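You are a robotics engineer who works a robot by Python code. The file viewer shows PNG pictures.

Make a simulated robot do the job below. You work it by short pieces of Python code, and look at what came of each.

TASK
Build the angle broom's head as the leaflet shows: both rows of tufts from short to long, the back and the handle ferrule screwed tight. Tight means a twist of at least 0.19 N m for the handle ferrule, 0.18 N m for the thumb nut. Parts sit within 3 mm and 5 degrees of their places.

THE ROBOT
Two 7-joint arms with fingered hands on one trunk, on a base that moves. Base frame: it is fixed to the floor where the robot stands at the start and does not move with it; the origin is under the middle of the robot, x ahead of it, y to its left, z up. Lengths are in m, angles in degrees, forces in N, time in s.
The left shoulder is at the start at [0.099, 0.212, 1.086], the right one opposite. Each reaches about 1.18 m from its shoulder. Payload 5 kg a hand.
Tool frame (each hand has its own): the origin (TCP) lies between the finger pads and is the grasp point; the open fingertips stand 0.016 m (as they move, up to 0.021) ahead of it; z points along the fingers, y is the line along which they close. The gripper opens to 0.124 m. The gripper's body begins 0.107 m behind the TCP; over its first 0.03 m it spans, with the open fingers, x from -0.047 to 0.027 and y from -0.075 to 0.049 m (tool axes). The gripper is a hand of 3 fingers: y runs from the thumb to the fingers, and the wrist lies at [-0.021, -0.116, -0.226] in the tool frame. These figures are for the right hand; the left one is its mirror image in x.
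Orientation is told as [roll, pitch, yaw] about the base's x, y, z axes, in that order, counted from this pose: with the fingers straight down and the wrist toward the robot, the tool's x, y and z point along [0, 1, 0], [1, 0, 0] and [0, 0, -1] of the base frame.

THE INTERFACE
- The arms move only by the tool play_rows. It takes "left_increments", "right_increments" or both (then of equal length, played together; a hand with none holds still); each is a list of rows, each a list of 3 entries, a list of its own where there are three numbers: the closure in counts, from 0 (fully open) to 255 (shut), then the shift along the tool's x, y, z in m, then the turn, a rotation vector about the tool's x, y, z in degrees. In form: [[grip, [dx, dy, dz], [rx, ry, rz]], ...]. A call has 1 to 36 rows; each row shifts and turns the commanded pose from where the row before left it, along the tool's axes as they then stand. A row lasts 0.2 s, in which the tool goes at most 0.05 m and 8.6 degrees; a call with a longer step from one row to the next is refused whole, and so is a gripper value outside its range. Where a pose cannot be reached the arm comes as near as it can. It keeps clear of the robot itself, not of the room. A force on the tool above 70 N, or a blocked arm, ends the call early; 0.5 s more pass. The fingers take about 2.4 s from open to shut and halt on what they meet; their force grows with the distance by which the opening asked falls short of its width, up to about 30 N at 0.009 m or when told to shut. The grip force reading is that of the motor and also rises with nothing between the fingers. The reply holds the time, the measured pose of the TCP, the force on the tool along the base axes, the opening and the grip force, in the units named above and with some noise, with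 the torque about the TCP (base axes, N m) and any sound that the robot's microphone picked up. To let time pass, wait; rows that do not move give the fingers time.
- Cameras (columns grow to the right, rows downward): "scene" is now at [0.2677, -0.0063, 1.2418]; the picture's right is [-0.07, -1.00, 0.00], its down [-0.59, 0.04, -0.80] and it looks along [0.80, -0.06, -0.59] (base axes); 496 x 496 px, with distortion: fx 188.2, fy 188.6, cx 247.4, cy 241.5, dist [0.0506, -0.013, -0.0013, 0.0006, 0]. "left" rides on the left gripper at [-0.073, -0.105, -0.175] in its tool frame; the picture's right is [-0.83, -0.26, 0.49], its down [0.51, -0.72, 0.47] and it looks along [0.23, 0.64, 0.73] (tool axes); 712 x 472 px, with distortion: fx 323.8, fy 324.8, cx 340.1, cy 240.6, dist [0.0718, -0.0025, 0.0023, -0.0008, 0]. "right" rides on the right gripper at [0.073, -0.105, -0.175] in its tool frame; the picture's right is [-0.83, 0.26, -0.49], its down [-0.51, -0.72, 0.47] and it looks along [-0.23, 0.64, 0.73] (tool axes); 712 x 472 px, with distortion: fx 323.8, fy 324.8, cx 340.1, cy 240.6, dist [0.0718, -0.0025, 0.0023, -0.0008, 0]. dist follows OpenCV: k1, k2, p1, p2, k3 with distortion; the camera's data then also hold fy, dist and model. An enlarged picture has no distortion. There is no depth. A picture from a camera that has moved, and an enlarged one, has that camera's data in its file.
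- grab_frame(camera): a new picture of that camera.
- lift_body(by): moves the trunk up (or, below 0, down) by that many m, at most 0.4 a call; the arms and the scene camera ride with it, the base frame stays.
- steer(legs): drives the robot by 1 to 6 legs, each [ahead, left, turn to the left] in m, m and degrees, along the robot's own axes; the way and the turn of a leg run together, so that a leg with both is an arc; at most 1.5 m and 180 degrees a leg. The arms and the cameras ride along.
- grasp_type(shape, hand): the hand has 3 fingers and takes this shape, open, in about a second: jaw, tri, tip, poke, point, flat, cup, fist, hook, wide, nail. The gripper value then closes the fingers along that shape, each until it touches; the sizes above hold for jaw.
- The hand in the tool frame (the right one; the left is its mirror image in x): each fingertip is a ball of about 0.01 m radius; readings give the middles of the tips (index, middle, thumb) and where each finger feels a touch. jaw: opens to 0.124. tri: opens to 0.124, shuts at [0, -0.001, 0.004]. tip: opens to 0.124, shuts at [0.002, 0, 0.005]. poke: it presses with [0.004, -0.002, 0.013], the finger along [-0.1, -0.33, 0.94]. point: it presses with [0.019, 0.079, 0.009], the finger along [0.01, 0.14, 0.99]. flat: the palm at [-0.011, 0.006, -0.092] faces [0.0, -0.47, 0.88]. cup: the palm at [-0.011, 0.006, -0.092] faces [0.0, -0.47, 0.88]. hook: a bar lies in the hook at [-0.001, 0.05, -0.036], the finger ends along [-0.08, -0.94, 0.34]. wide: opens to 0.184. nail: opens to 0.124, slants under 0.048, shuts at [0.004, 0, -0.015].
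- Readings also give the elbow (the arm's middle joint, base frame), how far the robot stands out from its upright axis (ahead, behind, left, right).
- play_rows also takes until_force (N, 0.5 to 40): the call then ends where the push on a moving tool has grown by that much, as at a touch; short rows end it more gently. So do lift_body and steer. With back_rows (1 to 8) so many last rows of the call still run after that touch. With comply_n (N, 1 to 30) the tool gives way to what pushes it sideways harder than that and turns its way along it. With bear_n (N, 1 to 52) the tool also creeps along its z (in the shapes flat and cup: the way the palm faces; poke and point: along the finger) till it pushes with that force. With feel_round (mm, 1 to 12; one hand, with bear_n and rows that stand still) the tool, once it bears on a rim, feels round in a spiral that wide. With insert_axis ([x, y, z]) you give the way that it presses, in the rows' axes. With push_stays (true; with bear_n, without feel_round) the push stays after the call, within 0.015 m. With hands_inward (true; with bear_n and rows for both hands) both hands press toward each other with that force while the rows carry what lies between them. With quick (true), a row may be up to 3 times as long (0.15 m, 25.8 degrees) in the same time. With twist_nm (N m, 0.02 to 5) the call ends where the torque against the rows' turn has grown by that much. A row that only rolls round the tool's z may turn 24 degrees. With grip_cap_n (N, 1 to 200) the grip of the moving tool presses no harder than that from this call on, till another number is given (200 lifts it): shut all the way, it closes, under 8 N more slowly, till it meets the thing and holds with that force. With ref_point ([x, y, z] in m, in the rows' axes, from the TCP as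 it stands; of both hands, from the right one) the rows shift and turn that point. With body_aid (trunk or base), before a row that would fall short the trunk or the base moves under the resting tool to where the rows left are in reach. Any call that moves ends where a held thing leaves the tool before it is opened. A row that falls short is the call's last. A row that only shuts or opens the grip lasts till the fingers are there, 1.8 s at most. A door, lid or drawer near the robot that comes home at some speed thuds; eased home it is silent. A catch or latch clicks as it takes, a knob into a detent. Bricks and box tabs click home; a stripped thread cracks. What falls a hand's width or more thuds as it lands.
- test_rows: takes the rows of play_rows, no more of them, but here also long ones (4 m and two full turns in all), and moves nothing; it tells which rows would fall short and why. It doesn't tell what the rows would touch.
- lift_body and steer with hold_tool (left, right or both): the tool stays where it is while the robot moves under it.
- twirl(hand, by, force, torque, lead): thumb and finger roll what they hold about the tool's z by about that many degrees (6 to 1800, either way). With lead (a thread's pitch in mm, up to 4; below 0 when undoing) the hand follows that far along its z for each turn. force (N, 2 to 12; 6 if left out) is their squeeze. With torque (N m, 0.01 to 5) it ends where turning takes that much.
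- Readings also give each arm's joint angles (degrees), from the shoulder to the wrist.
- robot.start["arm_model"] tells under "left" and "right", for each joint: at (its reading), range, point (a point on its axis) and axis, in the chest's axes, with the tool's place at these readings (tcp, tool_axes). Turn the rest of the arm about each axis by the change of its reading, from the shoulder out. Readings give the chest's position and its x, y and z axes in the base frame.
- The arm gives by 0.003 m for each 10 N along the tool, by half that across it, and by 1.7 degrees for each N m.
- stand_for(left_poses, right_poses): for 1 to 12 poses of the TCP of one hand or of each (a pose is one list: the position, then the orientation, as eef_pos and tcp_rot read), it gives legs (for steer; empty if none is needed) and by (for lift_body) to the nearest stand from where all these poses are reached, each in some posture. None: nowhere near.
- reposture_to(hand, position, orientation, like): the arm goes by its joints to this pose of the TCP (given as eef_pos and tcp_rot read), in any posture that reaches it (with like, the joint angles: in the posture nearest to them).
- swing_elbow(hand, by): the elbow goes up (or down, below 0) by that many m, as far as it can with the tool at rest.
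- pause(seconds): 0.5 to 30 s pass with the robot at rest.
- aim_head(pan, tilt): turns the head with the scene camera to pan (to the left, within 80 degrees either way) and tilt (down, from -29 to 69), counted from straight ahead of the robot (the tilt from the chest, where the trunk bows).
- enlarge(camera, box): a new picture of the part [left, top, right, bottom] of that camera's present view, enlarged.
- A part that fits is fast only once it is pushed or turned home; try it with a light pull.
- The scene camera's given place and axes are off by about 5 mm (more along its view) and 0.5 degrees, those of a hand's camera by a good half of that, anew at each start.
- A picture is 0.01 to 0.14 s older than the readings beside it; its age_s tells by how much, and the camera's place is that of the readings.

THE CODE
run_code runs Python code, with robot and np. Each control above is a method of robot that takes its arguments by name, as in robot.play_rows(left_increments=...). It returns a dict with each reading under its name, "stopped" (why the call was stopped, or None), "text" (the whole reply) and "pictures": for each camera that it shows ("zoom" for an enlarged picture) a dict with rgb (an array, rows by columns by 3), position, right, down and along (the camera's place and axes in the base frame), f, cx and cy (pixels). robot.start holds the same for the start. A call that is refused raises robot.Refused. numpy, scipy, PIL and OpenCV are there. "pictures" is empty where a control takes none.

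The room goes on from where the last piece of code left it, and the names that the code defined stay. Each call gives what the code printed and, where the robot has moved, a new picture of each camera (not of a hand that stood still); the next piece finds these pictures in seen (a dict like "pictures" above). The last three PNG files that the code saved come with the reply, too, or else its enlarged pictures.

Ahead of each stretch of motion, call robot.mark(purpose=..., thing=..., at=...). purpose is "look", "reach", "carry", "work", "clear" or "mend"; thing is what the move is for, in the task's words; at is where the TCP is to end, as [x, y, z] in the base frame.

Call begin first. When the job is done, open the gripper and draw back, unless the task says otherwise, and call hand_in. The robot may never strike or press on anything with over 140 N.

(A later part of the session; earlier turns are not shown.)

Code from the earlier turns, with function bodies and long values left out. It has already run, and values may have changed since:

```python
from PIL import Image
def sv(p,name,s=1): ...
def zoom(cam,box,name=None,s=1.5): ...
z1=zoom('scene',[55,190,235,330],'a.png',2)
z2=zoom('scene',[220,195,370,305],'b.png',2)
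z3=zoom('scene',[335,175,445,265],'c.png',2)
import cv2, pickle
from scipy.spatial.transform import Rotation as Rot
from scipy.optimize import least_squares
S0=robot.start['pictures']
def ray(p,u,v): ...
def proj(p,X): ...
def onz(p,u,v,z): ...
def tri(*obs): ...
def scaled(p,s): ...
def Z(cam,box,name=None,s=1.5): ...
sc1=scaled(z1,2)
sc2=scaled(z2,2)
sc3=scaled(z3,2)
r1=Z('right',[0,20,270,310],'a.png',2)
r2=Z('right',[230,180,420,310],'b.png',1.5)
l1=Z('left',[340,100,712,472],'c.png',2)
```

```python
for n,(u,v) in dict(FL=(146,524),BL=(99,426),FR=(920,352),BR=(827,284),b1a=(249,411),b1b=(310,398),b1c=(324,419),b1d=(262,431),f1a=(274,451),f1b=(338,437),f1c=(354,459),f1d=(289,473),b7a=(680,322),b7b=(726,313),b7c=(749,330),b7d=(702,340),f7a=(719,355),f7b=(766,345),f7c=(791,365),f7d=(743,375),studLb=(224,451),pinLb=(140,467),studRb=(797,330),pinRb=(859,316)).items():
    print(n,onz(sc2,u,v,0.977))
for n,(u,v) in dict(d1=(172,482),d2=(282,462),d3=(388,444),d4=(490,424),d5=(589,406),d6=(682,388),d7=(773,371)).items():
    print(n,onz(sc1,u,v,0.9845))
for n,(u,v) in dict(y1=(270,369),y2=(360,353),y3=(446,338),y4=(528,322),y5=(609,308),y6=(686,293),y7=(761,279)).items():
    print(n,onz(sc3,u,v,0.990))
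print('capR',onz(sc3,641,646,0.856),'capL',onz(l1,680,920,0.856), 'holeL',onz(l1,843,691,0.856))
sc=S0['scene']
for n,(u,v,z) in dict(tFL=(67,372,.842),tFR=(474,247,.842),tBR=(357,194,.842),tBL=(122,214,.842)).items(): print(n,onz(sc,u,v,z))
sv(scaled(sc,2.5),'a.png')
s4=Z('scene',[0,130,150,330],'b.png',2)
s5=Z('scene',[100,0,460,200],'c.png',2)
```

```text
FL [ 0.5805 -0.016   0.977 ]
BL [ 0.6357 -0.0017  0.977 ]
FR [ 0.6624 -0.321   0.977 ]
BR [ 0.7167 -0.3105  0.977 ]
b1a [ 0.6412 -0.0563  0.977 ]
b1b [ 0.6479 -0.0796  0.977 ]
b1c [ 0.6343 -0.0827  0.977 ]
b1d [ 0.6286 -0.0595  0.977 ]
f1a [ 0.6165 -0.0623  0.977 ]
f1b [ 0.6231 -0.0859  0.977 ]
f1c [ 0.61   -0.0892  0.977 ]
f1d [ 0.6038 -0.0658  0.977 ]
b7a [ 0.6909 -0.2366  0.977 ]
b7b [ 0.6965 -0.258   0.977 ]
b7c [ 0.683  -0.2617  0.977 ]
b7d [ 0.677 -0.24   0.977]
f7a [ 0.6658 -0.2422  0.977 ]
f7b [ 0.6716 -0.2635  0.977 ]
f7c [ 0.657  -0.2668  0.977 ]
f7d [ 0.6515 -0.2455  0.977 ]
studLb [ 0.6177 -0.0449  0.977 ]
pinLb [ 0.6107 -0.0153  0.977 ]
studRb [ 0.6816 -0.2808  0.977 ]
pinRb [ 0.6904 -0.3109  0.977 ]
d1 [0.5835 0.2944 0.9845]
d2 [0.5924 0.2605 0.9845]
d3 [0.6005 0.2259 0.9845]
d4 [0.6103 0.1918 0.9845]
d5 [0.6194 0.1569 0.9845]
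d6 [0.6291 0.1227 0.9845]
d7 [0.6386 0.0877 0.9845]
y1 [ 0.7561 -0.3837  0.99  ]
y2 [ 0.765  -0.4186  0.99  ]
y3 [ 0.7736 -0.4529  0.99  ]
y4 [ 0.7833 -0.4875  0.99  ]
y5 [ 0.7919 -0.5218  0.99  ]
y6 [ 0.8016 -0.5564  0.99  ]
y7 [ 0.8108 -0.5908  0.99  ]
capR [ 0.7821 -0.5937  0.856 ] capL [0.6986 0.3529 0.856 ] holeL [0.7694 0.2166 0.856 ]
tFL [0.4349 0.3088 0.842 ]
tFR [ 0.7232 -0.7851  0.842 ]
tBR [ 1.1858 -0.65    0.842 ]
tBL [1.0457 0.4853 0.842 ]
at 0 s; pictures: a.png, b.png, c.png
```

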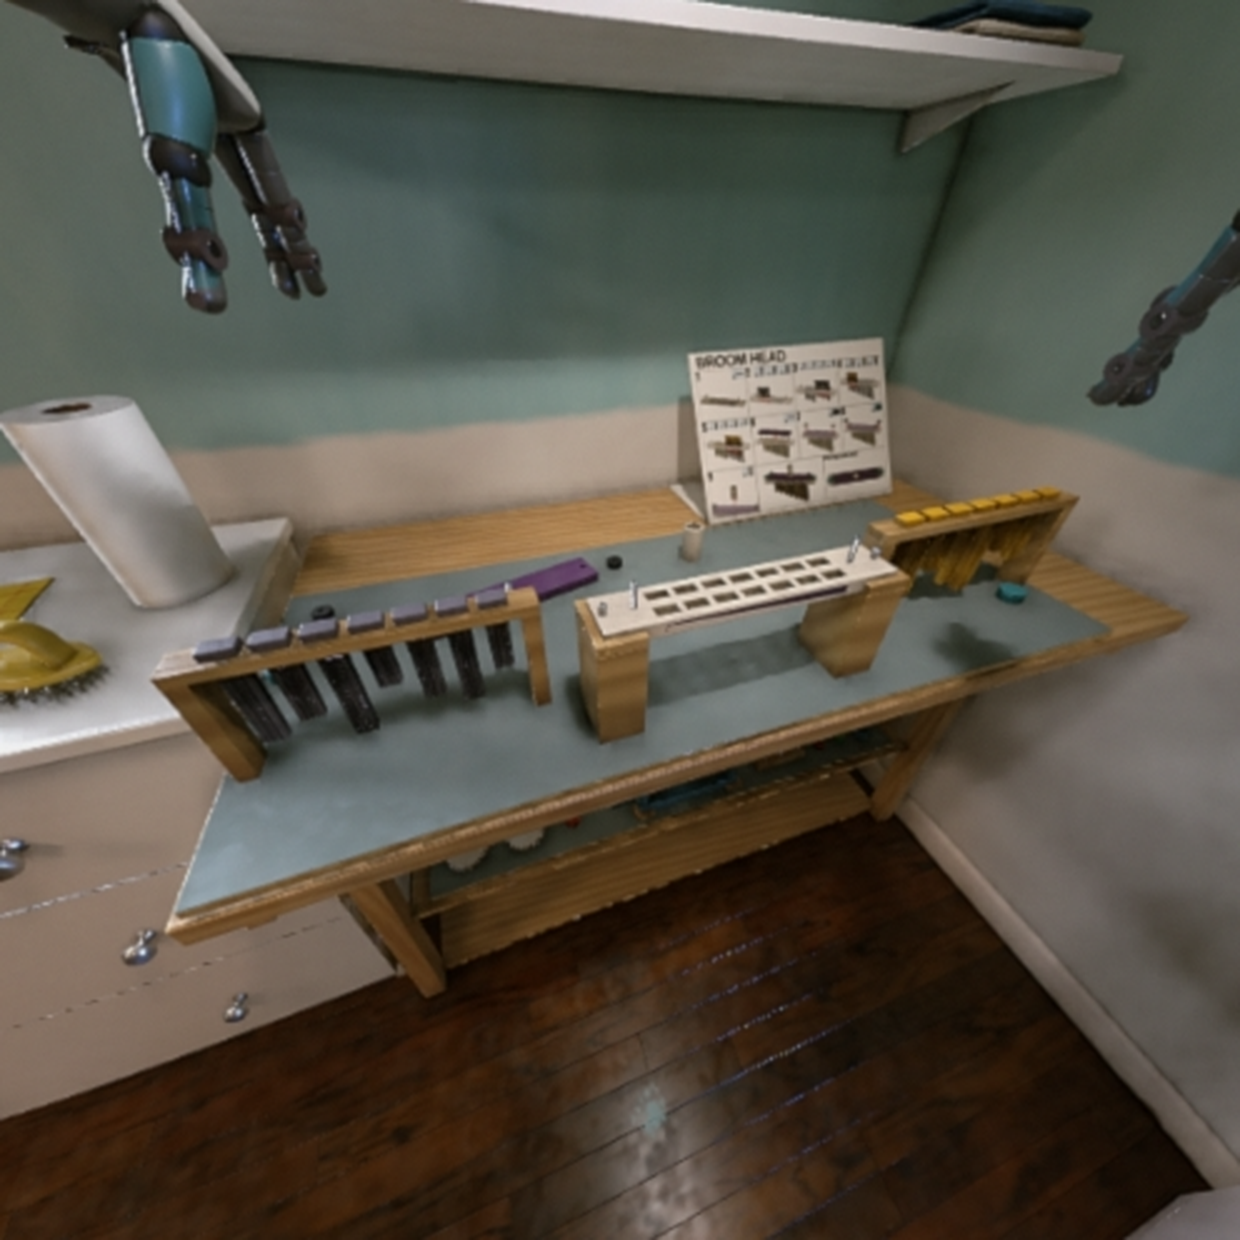

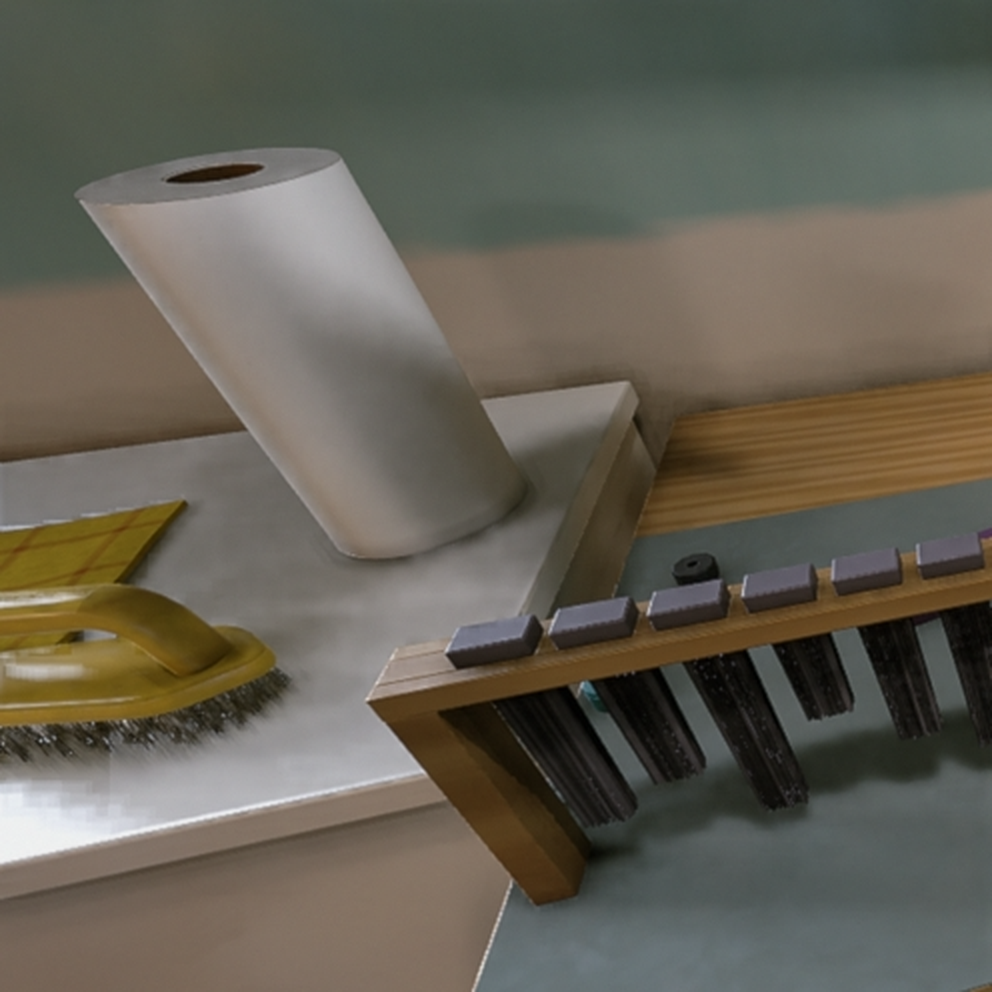

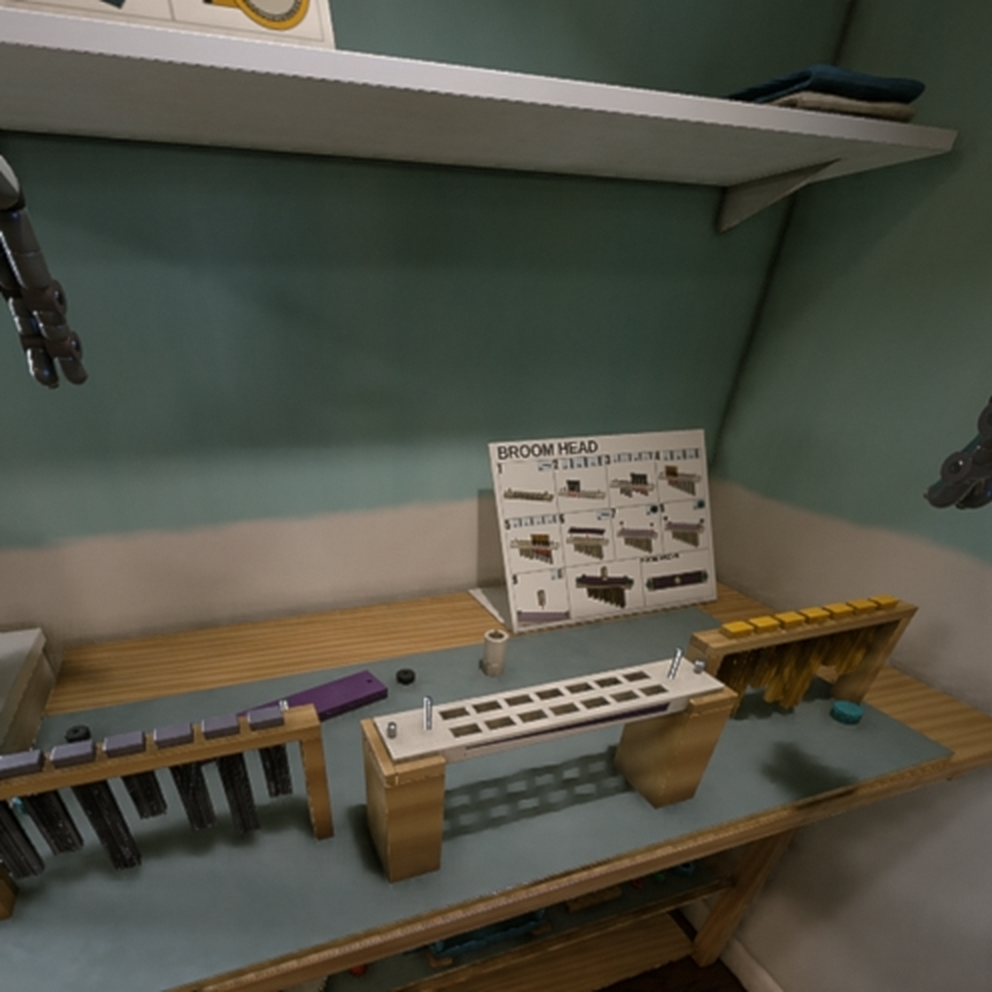

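```python
def ZA(cam,box,n=3,s=1.0,name=None):
    ps=[robot.enlarge(camera=cam,box=[int(b) for b in box])['pictures']['zoom'] for i in range(n)]
    p=dict(ps[0]); p['rgb']=np.clip(np.mean([q['rgb'].astype(float) for q in ps],0),0,255).astype(np.uint8)
    for k in ['position','right','down','along']: p[k]=np.mean([q[k] for q in ps],0)
    p['cam']=cam
    if s!=1: p=scaled(p,s)
    if name: sv(p,name)
    return p
A_d1=ZA('scene',[66,232,149,315],s=2,name='a.png')
A_d2=ZA('scene',[140,215,223,298],s=2,name='b.png')
A_h1=ZA('scene',[226,205,309,288],s=2,name='c.png')
A_h2=ZA('scene',[288,195,371,278],s=2)
A_y=ZA('scene',[348,178,431,261],s=2)
for p in [A_d1,A_d2]: print({k:v for k,v in p.items() if k!='rgb'})
```

```text
{'position': array([ 0.2677, -0.0063,  1.2418]), 'right': array([-0.0705, -0.9975,  0.    ]), 'down': array([-0.5925,  0.0419, -0.8045]), 'along': array([ 0.8025, -0.0567, -0.594 ]), 'f': 2290.4, 'cx': 2153.7, 'cy': 113.9, 'age_s': 0.026, 'cam': 'scene'}
{'position': array([ 0.2677, -0.0063,  1.2418]), 'right': array([-0.0705, -0.9975,  0.    ]), 'down': array([-0.5925,  0.0419, -0.8045]), 'along': array([ 0.8025, -0.0567, -0.594 ]), 'f': 2261.0, 'cx': 1278.7, 'cy': 317.3, 'age_s': 0.026, 'cam': 'scene'}
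at 0 s; pictures: a.png, b.png, c.png
```

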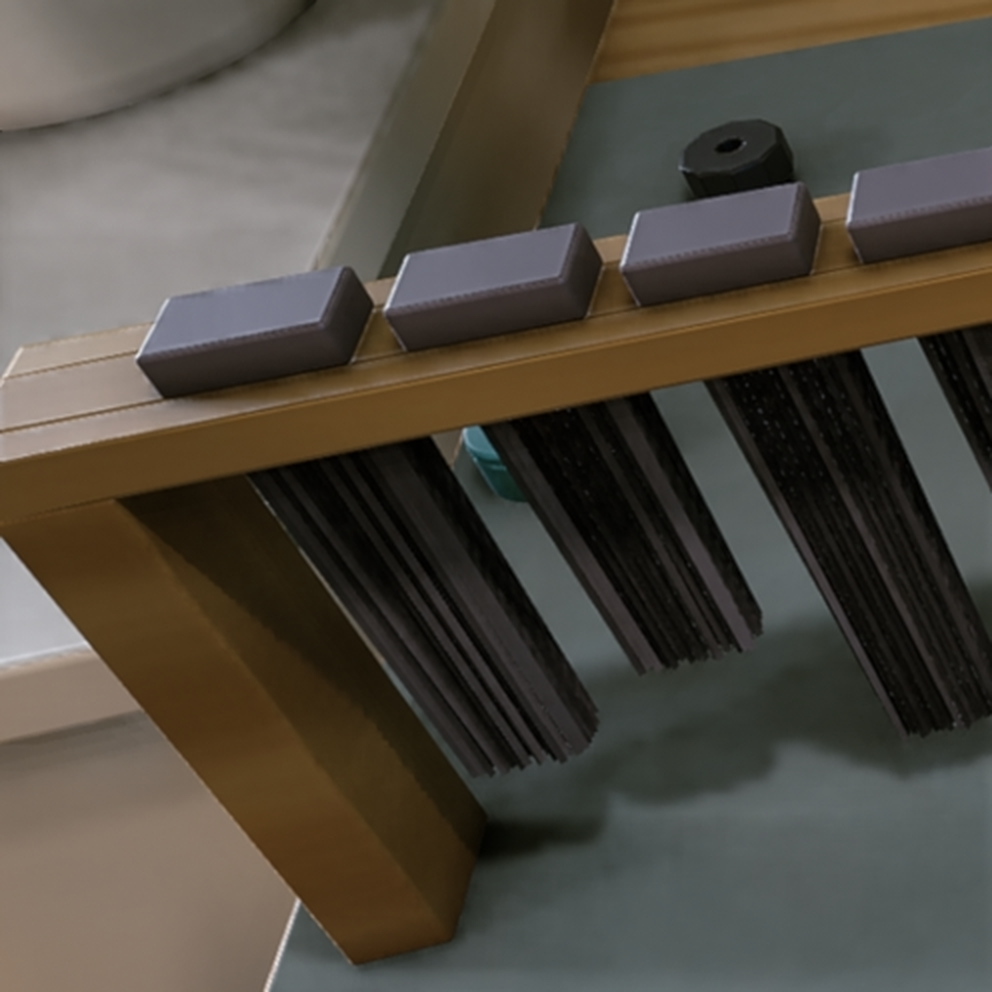

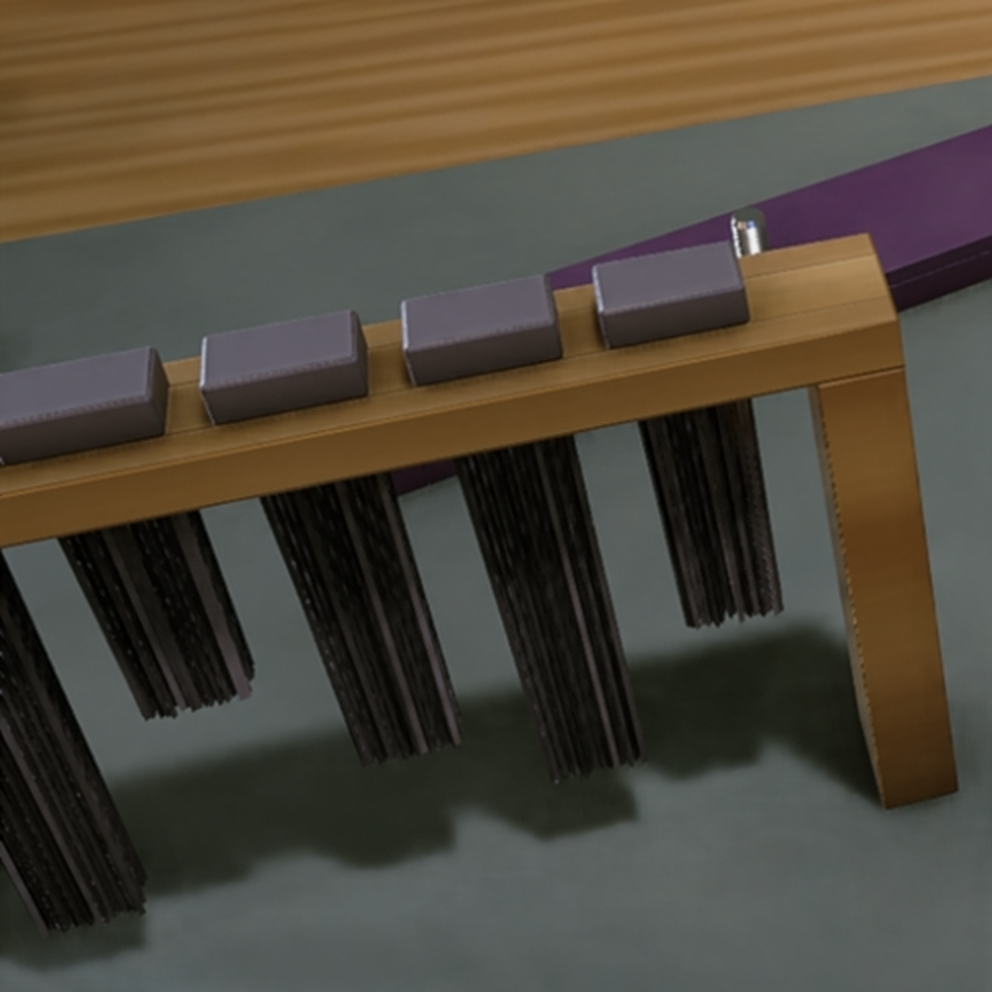

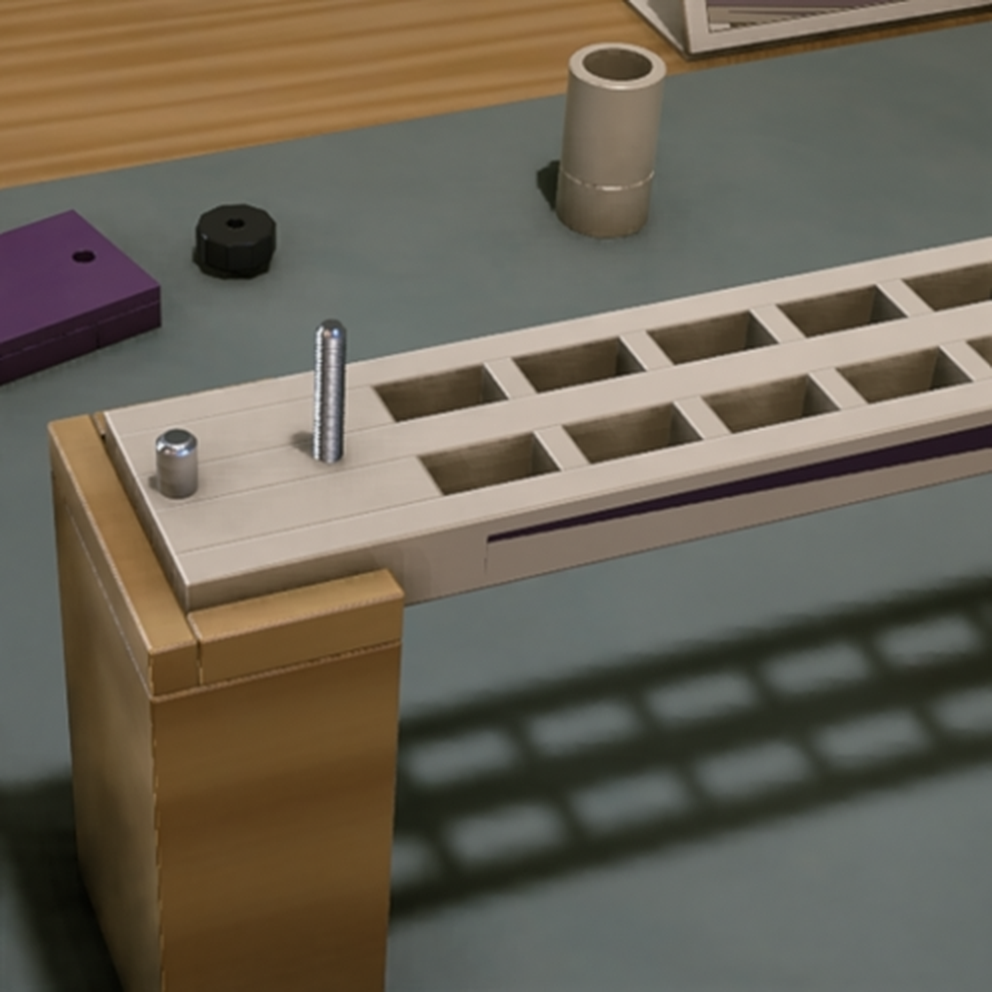

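```python
sv(A_h2,'a.png'); sv(A_y,'b.png')
A_r1=ZA('right',[120,170,260,300],s=1.5,name='c.png')
TH=np.radians(15.0)
U=np.array([np.cos(TH),np.sin(TH),0]);V=np.array([-np.sin(TH),np.cos(TH),0]);W=np.array([0,0,1.])
RB=np.stack([U,V,W],1)
def B(u,v=None,z=None):
    if v is None: return np.array(u)@RB.T
    return u*U+v*V+z*W
def Bi(X): return np.array(X)@RB
def onu(p,a,b,u):
    o,d=ray(p,a,b); o=Bi(o);d=Bi(d); return o+d*(u-o[0])/d[0]
def bz(p,a,b,z): return Bi(onz(p,a,b,z))
zr=0.975
print('rack corners',bz(A_d2,897,321,zr),bz(A_d2,867,235,zr),bz(A_d1,0,462,zr))
for nm,p,pts in [('d7',A_d2,[(609,348),(749,321)]),('d6',A_d2,[(415,387),(563,357)]),('d5',A_d2,[(212,426),(367,396)]),('d2',A_d1,[(406,352),(587,318)]),('d1',A_d1,[(161,399),(351,363)])]:
    print(nm,[bz(p,*q,zr) for q in pts])
print('d1 back',bz(A_d1,373,305,zr),'d2 back',bz(A_d1,603,262,zr))
u0=bz(A_d2,749,321,zr)[0]
print('top', onu(A_d2,743,286,u0), onu(A_d1,326,319,bz(A_d1,351,363,zr)[0]))
print('leg bottom',onu(A_d2,957,791,bz(A_d2,897,321,zr)[0]),onu(A_d2,904,367,bz(A_d2,897,321,zr)[0]))
for nm,p,pts in [('d1',A_d1,[(475,777),(568,758)]),('d2',A_d1,[(641,674),(745,651)]),('d3',A_d2,[(44,936),(130,915)]),('d4',A_d2,[(146,720),(248,697)]),('d5',A_d2,[(363,767),(461,745)]),('d6',A_d2,[(553,783),(646,762)]),('d7',A_d2,[(688,629),(782,611)])]:
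    print(nm,[onu(p,*q,u0+0.003) for q in pts])
```

```text
rack corners [ 0.622  -0.1213  0.975 ] [ 0.654  -0.1214  0.975 ] [0.6227 0.1689 0.975 ]
d7 [array([ 0.6316, -0.0665,  0.975 ]), array([ 0.6316, -0.0936,  0.975 ])]
d6 [array([ 0.6311, -0.0303,  0.975 ]), array([ 0.6316, -0.0578,  0.975 ])]
d5 [array([0.6312, 0.0059, 0.975 ]), array([ 0.6312, -0.0216,  0.975 ])]
d2 [array([0.6314, 0.1132, 0.975 ]), array([0.6311, 0.0855, 0.975 ])]
d1 [array([0.6315, 0.1491, 0.975 ]), array([0.6313, 0.1214, 0.975 ])]
d1 back [0.6473 0.1218 0.975 ] d2 back [0.6473 0.0857 0.975 ]
top [ 0.6316 -0.0936  0.9835] [0.6313 0.121  0.9849]
leg bottom [ 0.622  -0.1216  0.8379] [ 0.622  -0.1216  0.9634]
d1 [array([0.6346, 0.1441, 0.8687]), array([0.6346, 0.1282, 0.8679])]
d2 [array([0.6346, 0.1089, 0.8857]), array([0.6346, 0.0905, 0.8855])]
d3 [array([0.6346, 0.0722, 0.8501]), array([0.6346, 0.0552, 0.8501])]
d4 [array([0.6346, 0.0372, 0.9038]), array([0.6346, 0.0178, 0.9039])]
d5 [array([0.6346, 0.0015, 0.8772]), array([ 0.6346, -0.0186,  0.8769])]
d6 [array([ 0.6346, -0.0346,  0.859 ]), array([ 0.6346, -0.0549,  0.8586])]
d7 [array([ 0.6346, -0.0699,  0.8953]), array([ 0.6346, -0.0901,  0.8943])]
at 0 s; pictures: a.png, b.png, c.png
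```

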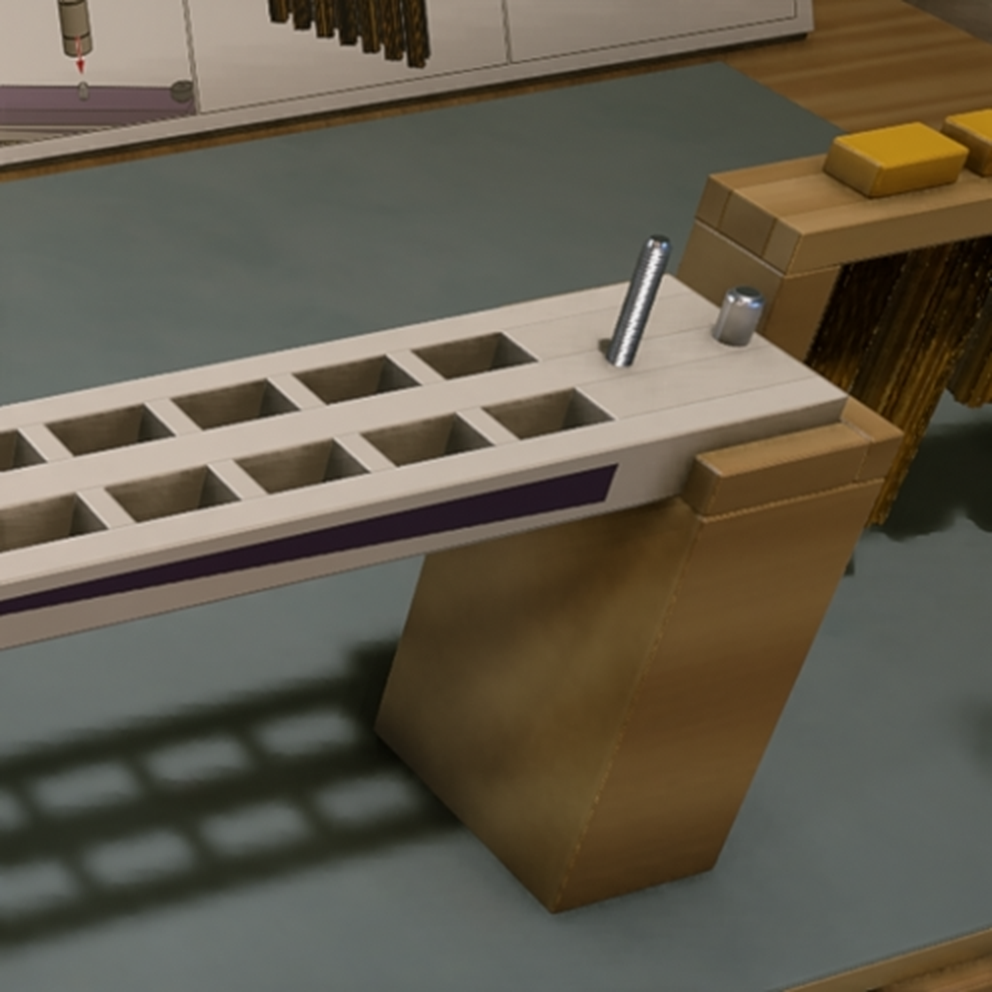

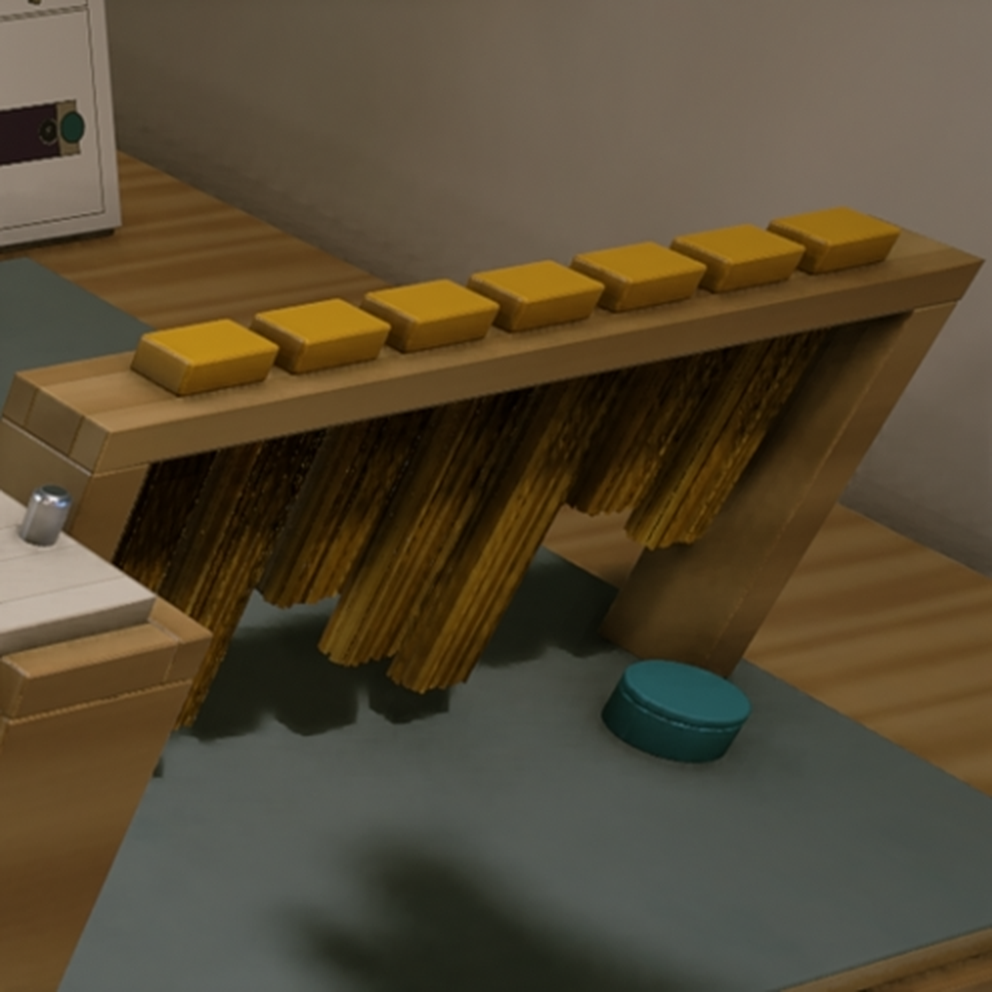

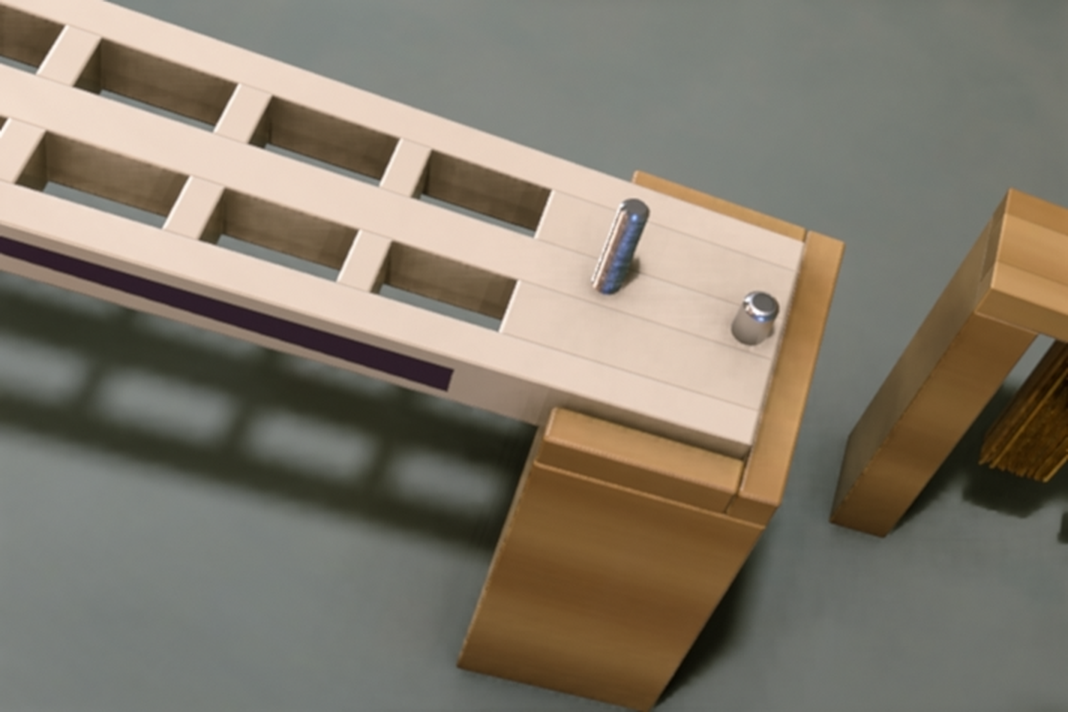

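```python
print('yrack',bz(A_y,109,432,zr),bz(A_y,984,261,zr),bz(A_y,17,373,zr))
uy=bz(A_y,109,432,zr)[0]
for nm,pts in [('y2',[(190,728)]),('y3',[(280,608),(335,594)]),('y4',[(338,667),(392,655)]),('y5',[(420,693),(466,681)]),('y6',[(590,516),(636,508)]),('y7',[(650,550),(696,542)])]:
    print(nm,[onu(A_y,*q,uy+0.0126) for q in pts])
print('rack in right',bz(r2,264,234,zr),bz(r2,283,134,zr)); ur=bz(r2,264,234,zr)[0]
for nm,pts in [('y1',[(254,408),(318,425)]),('y2',[(342,465),(402,484)]),('y3',[(497,450),(558,467)]),('y4',[(559,517),(614,533)]),('y5',[(627,566),(678,583)])]:
    print(nm,[onu(r2,*q,ur+0.0126) for q in pts])
print('roll',tri((s4,213,174),(l1,73,699)))
print('roll base',onu(s4,380,557,Bi(tri((s4,213,174),(l1,73,699))[0])[0]-0.055))
print('capR',bz(A_y,687,692,0.854),'leg',bz(A_y,729,677,0.839),bz(A_y,602,634,0.839))
R0=np.array([[0,1,0],[1,0,0],[0,0,-1.]]).T
def Rtool(rpy): return Rot.from_euler('xyz',rpy,degrees=True).as_matrix()@R0
def rpy_of(R): return Rot.from_matrix(R@R0.T).as_euler('xyz',degrees=True)
st=robot.start
def row_to(p0,R0_,p1,R1,g): return [int(g),[float(x) for x in R0_.T@(np.array(p1)-p0)],[float(x) for x in Rot.from_matrix(R0_.T@R1).as_rotvec(degrees=True)]]
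pL=np.array(st['left_eef_pos']);RL=Rtool(st['left_tcp_rot'])
r=robot.test_rows(left_increments=[row_to(pL,RL,B(0.64,0.027,1.0),Rtool([0,0,15]),0)])
print(r)
```

```text
yrack [ 0.6218 -0.533   0.975 ] [ 0.6214 -0.8365  0.975 ] [ 0.6542 -0.5345  0.975 ]
y2 [array([ 0.6344, -0.6237,  0.8569])]
y3 [array([ 0.6344, -0.6386,  0.8947]), array([ 0.6344, -0.6582,  0.8952])]
y4 [array([ 0.6344, -0.6737,  0.867 ]), array([ 0.6344, -0.6944,  0.8666])]
y5 [array([ 0.6344, -0.7152,  0.8484]), array([ 0.6344, -0.7332,  0.8487])]
y6 [array([ 0.6344, -0.7501,  0.9029]), array([ 0.6344, -0.7688,  0.902 ])]
y7 [array([ 0.6344, -0.7857,  0.8844]), array([ 0.6344, -0.8053,  0.8833])]
rack in right [ 0.6197 -0.5269  0.975 ] [ 0.6517 -0.527   0.975 ]
y1 [array([ 0.6323, -0.5589,  0.8743]), array([ 0.6323, -0.5788,  0.8756])]
y2 [array([ 0.6323, -0.5943,  0.8569]), array([ 0.6323, -0.6151,  0.8561])]
y3 [array([ 0.6323, -0.6309,  0.8921]), array([ 0.6323, -0.6515,  0.8931])]
y4 [array([ 0.6323, -0.6672,  0.8643]), array([ 0.6323, -0.6876,  0.8646])]
y5 [array([ 0.6323, -0.7032,  0.8461]), array([ 0.6323, -0.7244,  0.8446])]
roll (array([0.8597, 0.5478, 1.094 ]), [np.float64(1.9), np.float64(1.9)])
roll base [0.9172 0.3184 0.8709]
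capR [ 0.6036 -0.7811  0.854 ] leg [ 0.6187 -0.8285  0.839 ] [ 0.6495 -0.8135  0.839 ]
{'stopped': None, 'text': 'every row is in reach\nleft fingertips at the last pose, as now bent (base frame): [[0.683, 0.201, 0.995], [0.676, 0.225, 0.994], [0.542, 0.172, 0.997]]', 'every row is in reach': '', 'left fingertips at the last pose, as now bent (base frame)': [[0.683, 0.201, 0.995], [0.676, 0.225, 0.994], [0.542, 0.172, 0.997]], 'pictures': {}}
at 0 s; pictures: scene
```

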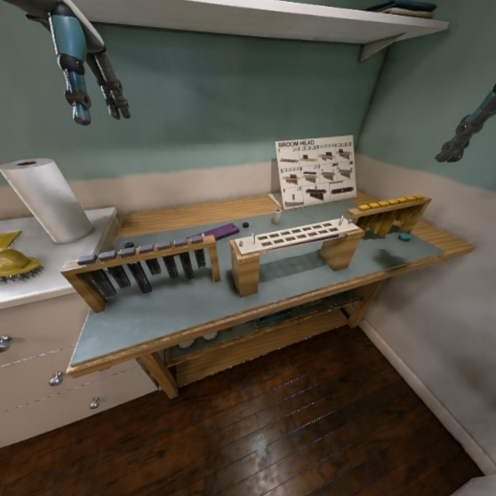

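```python
from scipy import ndimage as ndi
P=dict(hu=0.5853,hv=-0.3255,hz=0.976,hyaw=0.,pitch=0.031,ha=0.0235,hb=0.0135,row=0.013,HL=0.158,HW=0.0285,
       du=0.638,dv=0.028,dz=0.975,dyaw=0.,yu=0.637,yv=-0.68,yz=0.975,yyaw=0.,RL=0.149,RW=0.016,RT=0.012,tz=0.84)
for c in ['scene','left','right']:
    for i in range(6): P[f'{c}{i}']=0.
def corr(p,P_=None):
    P_=P_ or P; c=p['cam']; d=np.array([P_[f'{c}{i}'] for i in range(6)])
    Rc=np.stack([p['right'],p['down'],p['along']],1)
    uu,_,vt=np.linalg.svd(Rc); Rc=uu@vt
    q=dict(p); q['position']=np.array(p['position'])+Rc@d[:3]
    Rn=Rc@Rot.from_rotvec(d[3:]).as_matrix(); q['right'],q['down'],q['along']=Rn.T
    return q
def frame(P_,k):
    o=B(P_[k+'u'],P_[k+'v'],P_[k+'z']); a=P_[k+'yaw']
    Rm=RB@Rot.from_rotvec([0,0,a]).as_matrix()
    return lambda *x: o+np.array(x if len(x)>1 else x[0])@Rm.T
def segs(P_):
    S={}
    F=frame(P_,'h');a=P_['ha']/2;b=P_['hb']/2
    for r,sg in (('b',1),('f',-1)):
        for i in range(7):
            u=sg*P_['row'];v=(3-i)*P_['pitch']
            c=F([[u+b,v+a,0],[u+b,v-a,0],[u-b,v-a,0],[u-b,v+a,0]])
            for j,n in enumerate('BRFL'): S[f'h{r}{i+1}{n}']=(c[j],c[(j+1)%4])
    L,Wd=P_['HL'],P_['HW']
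    c=F([[Wd,L,0],[Wd,-L,0],[-Wd,-L,0],[-Wd,L,0]])
    for j,n in enumerate('BRFL'): S['H'+n]=(c[j],c[(j+1)%4])
    for k in 'dy':
        F=frame(P_,k);L,Wd,T=P_['RL'],P_['RW'],P_['RT'];h=P_['tz']-P_[k+'z']
        c=F([[Wd,L,0],[Wd,-L,0],[-Wd,-L,0],[-Wd,L,0]])
        for j,n in enumerate('BRFL'): S[k+n]=(c[j],c[(j+1)%4])
        S[k+'Fb']=tuple(F([[-Wd,L-.016,-T],[-Wd,-L+.016,-T]]))
        for n,sg in (('L',1),('R',-1)):
            S[k+'leg'+n+'f']=tuple(F([[-Wd,sg*L,0],[-Wd,sg*L,h]]))
            S[k+'leg'+n+'b']=tuple(F([[Wd,sg*L,0],[Wd,sg*L,h]]))
            S[k+'foot'+n]=tuple(F([[-Wd,sg*L,h],[-Wd,sg*(L-.015),h]]))
    return S
def overlay(p,names=None,name='a.png',extra=None,P_=None,pts=None,lines=None):
    P_=P_ or P; q=corr(p,P_); im=p['rgb'].copy(); S=segs(P_)
    LL=[S[n] for n in S if names is None or n in names]+(lines or [])
    for a,b in LL:
        X=np.linspace(a,b,12)
        if ((X-q['position'])@q['along']).min()<0.03: continue
        x=proj(q,X)
        if np.abs(x).max()>1e4: continue
        cv2.polylines(im,[np.round(x*16).astype(np.int32)],False,(0,255,0),1,cv2.LINE_AA,4)
    if extra is not None:
        for x in extra: cv2.circle(im,(int(x[0]*16),int(x[1]*16)),24,(255,0,0),-1,cv2.LINE_AA,4)
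    if pts is not None:
        for x in proj(q,pts): cv2.drawMarker(im,(int(round(x[0])),int(round(x[1]))),(255,0,255),cv2.MARKER_CROSS,12,1)
    if name: Image.fromarray(im).save(name)
    return im
def findedges(p,names,rng=8,step=0.004,P_=None,thr=3,trim=0.18,mask=None):
    P_=P_ or P;q=corr(p,P_);S=segs(P_);im=ndi.gaussian_filter(p['rgb'].astype(float),(1,1,0));H,Wd=im.shape[:2];out=[]
    for n in names:
        a,b=S[n];Ln=np.linalg.norm(b-a);tr=min(trim,0.005/Ln)
        for t in np.linspace(tr,1-tr,int(np.clip(Ln/step,3,25))):
            X=a+(b-a)*t
            if (X-q['position'])@q['along']<0.05: continue
            x=proj(q,[X,X+(b-a)*1e-3]);d=x[1]-x[0];d/=np.linalg.norm(d);nn=np.array([-d[1],d[0]]);x=x[0]
            if not(rng+4<x[0]<Wd-rng-4 and rng+4<x[1]<H-rng-4): continue
            if mask is not None and mask(x): continue
            s=np.arange(-rng,rng+.01,.5)
            pt=x[None,None]+s[:,None,None]*nn+np.arange(-3,4)[None,:,None]*d
            pr=np.stack([ndi.map_coordinates(im[...,c],[pt[...,1],pt[...,0]],order=1).mean(1) for c in range(3)],1)
            g=np.linalg.norm(np.gradient(pr,axis=0),axis=1)*2
            i=np.argmax(g[1:-1])+1
            if g[i]<thr or g[i]<g[i-1] or g[i]<g[i+1]: continue
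            o=.5*(g[i-1]-g[i+1])/(g[i-1]-2*g[i]+g[i+1]-1e-9)
            out.append((n,t,x+nn*(s[i]+.5*o),nn))
    return out
OBS=[]   # (view, edge observations)
PTS=[]   # (view, fn(P)->X, pixel, weight)
P0=dict(P)
def solve(free,verbose=True):
    x0=np.array([P[k] for k in free])
    pre=[(p,[e[0] for e in E],np.array([e[1] for e in E]),np.array([e[2] for e in E]),np.array([e[3] for e in E])) for p,E in OBS if len(E)]
    def res(x,split=False):
        Q=dict(P);Q.update(zip(free,x));S=segs(Q);R=[]
        for p,ns,t,xy,nn in pre:
            a=np.array([S[n][0] for n in ns]);b=np.array([S[n][1] for n in ns]);X=a+(b-a)*t[:,None];q=corr(p,Q)
            dep=(X-q['position'])@q['along']
            R.append(((proj(q,X)-xy)*nn).sum(1)*dep/p['f']/0.0003*p.get('w',1))
        for p,fn,xy,w in PTS:
            q=corr(p,Q);X=fn(Q);dep=(X-q['position'])@q['along']
            R.append((proj(q,X)[0]-xy)*dep/p['f']/0.0003*w)
        if split: return R
        pr=[]
        for c,(st_,sr) in dict(scene=(.005,.0087),left=(.003,.005),right=(.003,.005)).items():
            pr+=[Q[f'{c}{i}']/(st_ if i<3 else sr)*2 for i in range(6)]
        pr+=[(Q[k]-P0[k])/0.02 for k in free]
        return np.concatenate(R+[pr])
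    s=least_squares(res,x0,loss='soft_l1',x_scale=1e-3,max_nfev=30)
    P.update(zip(free,s.x))
    if verbose:
        print('rms mm',[round(0.3*np.sqrt(np.mean(r**2)),2) for r in res(s.x,True)])
        print({k:round(float(v),4) for k,v in P.items()})
A_r0=ZA('right',[0,110,140,230],s=1.5)
A_r2=ZA('right',[235,190,375,300],s=1.5)
A_l1=ZA('left',[590,380,712,472],s=1.5)
print([robot.enlarge(camera='right',box=[0,110,140,230])['pictures']['zoom']['position'] for i in range(3)])
overlay(A_h1,name='a.png');overlay(A_r1,name='b.png');overlay(A_l1,name='c.png');
```

```text
[array([ 0.4598, -0.3302,  1.3266]), array([ 0.4598, -0.3302,  1.3266]), array([ 0.4598, -0.3302,  1.3266])]
at 0 s; pictures: a.png, b.png, c.png
```

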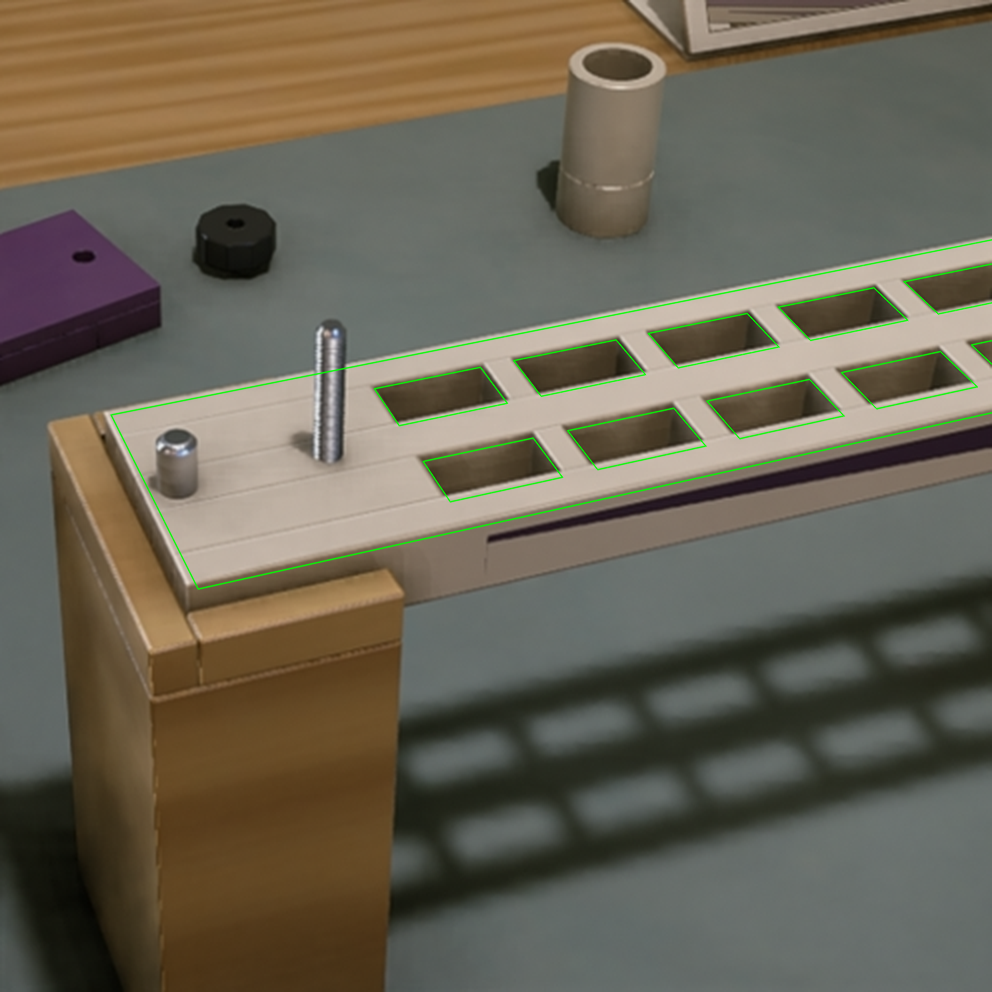

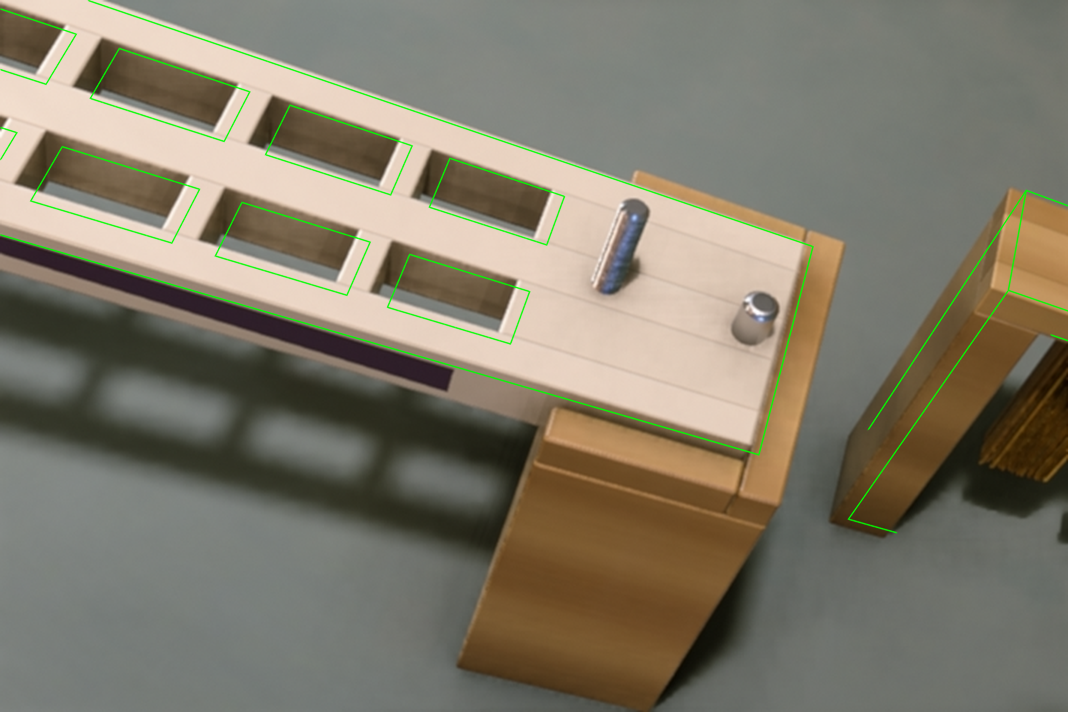

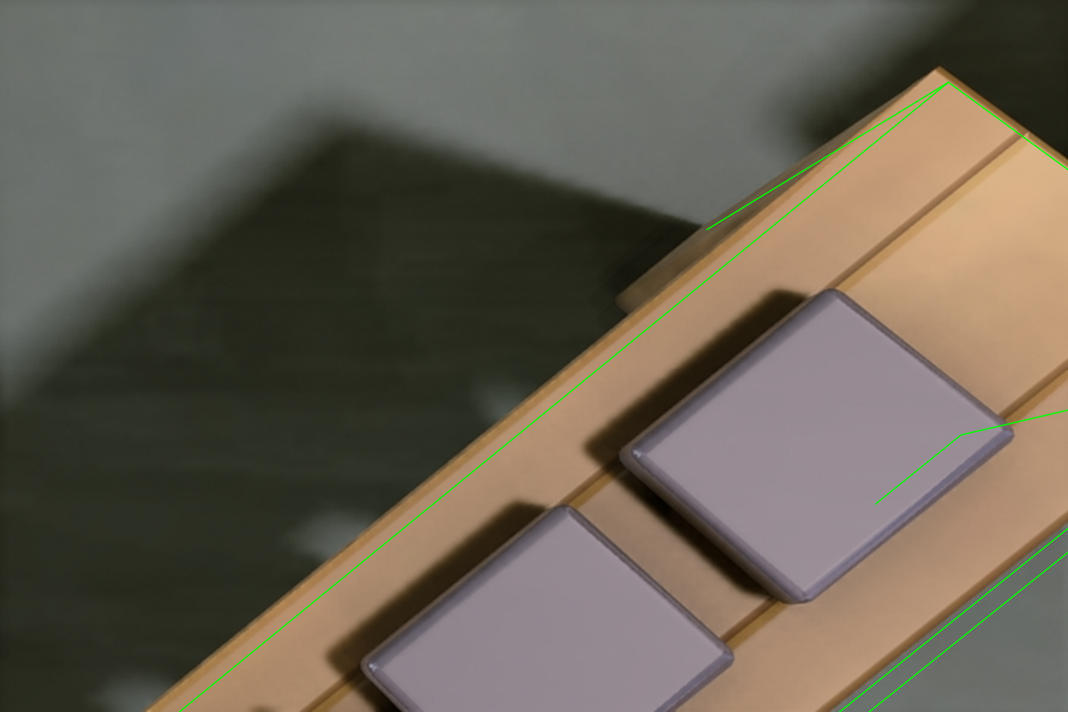

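```python
for p,c in [(sc1,'scene'),(sc2,'scene'),(sc3,'scene'),(r1,'right'),(r2,'right'),(l1,'left'),(s4,'scene')]: p['cam']=c
A_l2=ZA('left',[500,170,620,290],s=1.5,name='a.png')
A_l3=ZA('left',[430,280,550,400],s=1.5,name='b.png')
A_r3=ZA('right',[70,60,240,150],s=1.5,name='c.png')
A_l4=ZA('left',[620,105,712,185],s=1.5)
def hp(k,*x): return lambda Q: frame(Q,k)(*[f(Q) if callable(f) else f for f in x])
def sp(n,i): return lambda Q: segs(Q)[n][i]
PTS=[(A_r1,sp('hb7B',1),(553,190),1),(A_r1,sp('hf7F',0),(499,332),1),(A_r1,sp('hf5B',0),(45,132),1),(A_r1,sp('HF',0),(752,446),1),(A_r1,sp('yL',0),(993,291),1),(A_r1,sp('yL',1),(1010,189),1),(A_r1,sp('ylegLf',1),(831,521),1),
(A_h1,sp('hb1B',0),(372,385),1),(A_h1,sp('hf1F',1),(444,495),1),(A_h1,sp('HF',1),(188,586),1),(A_h2,sp('HF',0),(847,398),1),(A_h2,sp('hb7B',1),(502,332),1),(A_h2,sp('hf7F',0),(615,420),1),(A_h2,sp('yL',0),(803,232),1),(A_h2,sp('yL',1),(711,175),1),
(A_y,sp('yF',0),(984,261),1),(A_y,sp('ylegRf',1),(729,677),.5),(A_d2,sp('dF',0),(897,321),1),(A_d2,sp('dB',1),(867,235),1),(A_d2,sp('dlegRf',1),(957,791),1),(A_d1,sp('dlegLf',1),(355,965),1),(A_d1,sp('dB',0),(21,347),1),(A_l1,sp('dB',1),(939,67),1)]
FREE=list(P.keys())
solve(FREE)
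```

```text
rms mm [np.float64(0.12), np.float64(0.12), np.float64(0.0), np.float64(0.16), np.float64(0.71), np.float64(0.22), np.float64(0.09), np.float64(0.1), np.float64(0.12), np.float64(0.17), np.float64(0.2), np.float64(0.35), np.float64(0.04), np.float64(0.1), np.float64(0.08), np.float64(0.02), np.float64(0.04), np.float64(0.1), np.float64(0.13), np.float64(0.08), np.float64(0.18), np.float64(0.21), np.float64(0.03)]
{'hu': 0.5879, 'hv': -0.3245, 'hz': 0.9739, 'hyaw': -0.0045, 'pitch': 0.0307, 'ha': 0.0257, 'hb': 0.0132, 'row': 0.0125, 'HL': 0.159, 'HW': 0.0281, 'du': 0.6386, 'dv': 0.0284, 'dz': 0.9741, 'dyaw': -0.0043, 'yu': 0.6352, 'yv': -0.6775, 'yz': 0.9742, 'yyaw': -0.0063, 'RL': 0.1486, 'RW': 0.0157, 'RT': 0.012, 'tz': 0.8355, 'scene0': -0.0011, 'scene1': -0.0036, 'scene2': 0.0017, 'scene3': -0.0102, 'scene4': -0.0006, 'scene5': -0.0004, 'left0': -0.0, 'left1': 0.0017, 'left2': -0.0004, 'left3': -0.0011, 'left4': 0.0003, 'left5': 0.001, 'right0': 0.0008, 'right1': 0.0003, 'right2': 0.0004, 'right3': -0.001, 'right4': 0.0013, 'right5': -0.0007}
at 0 s; pictures: a.png, b.png, c.png
```

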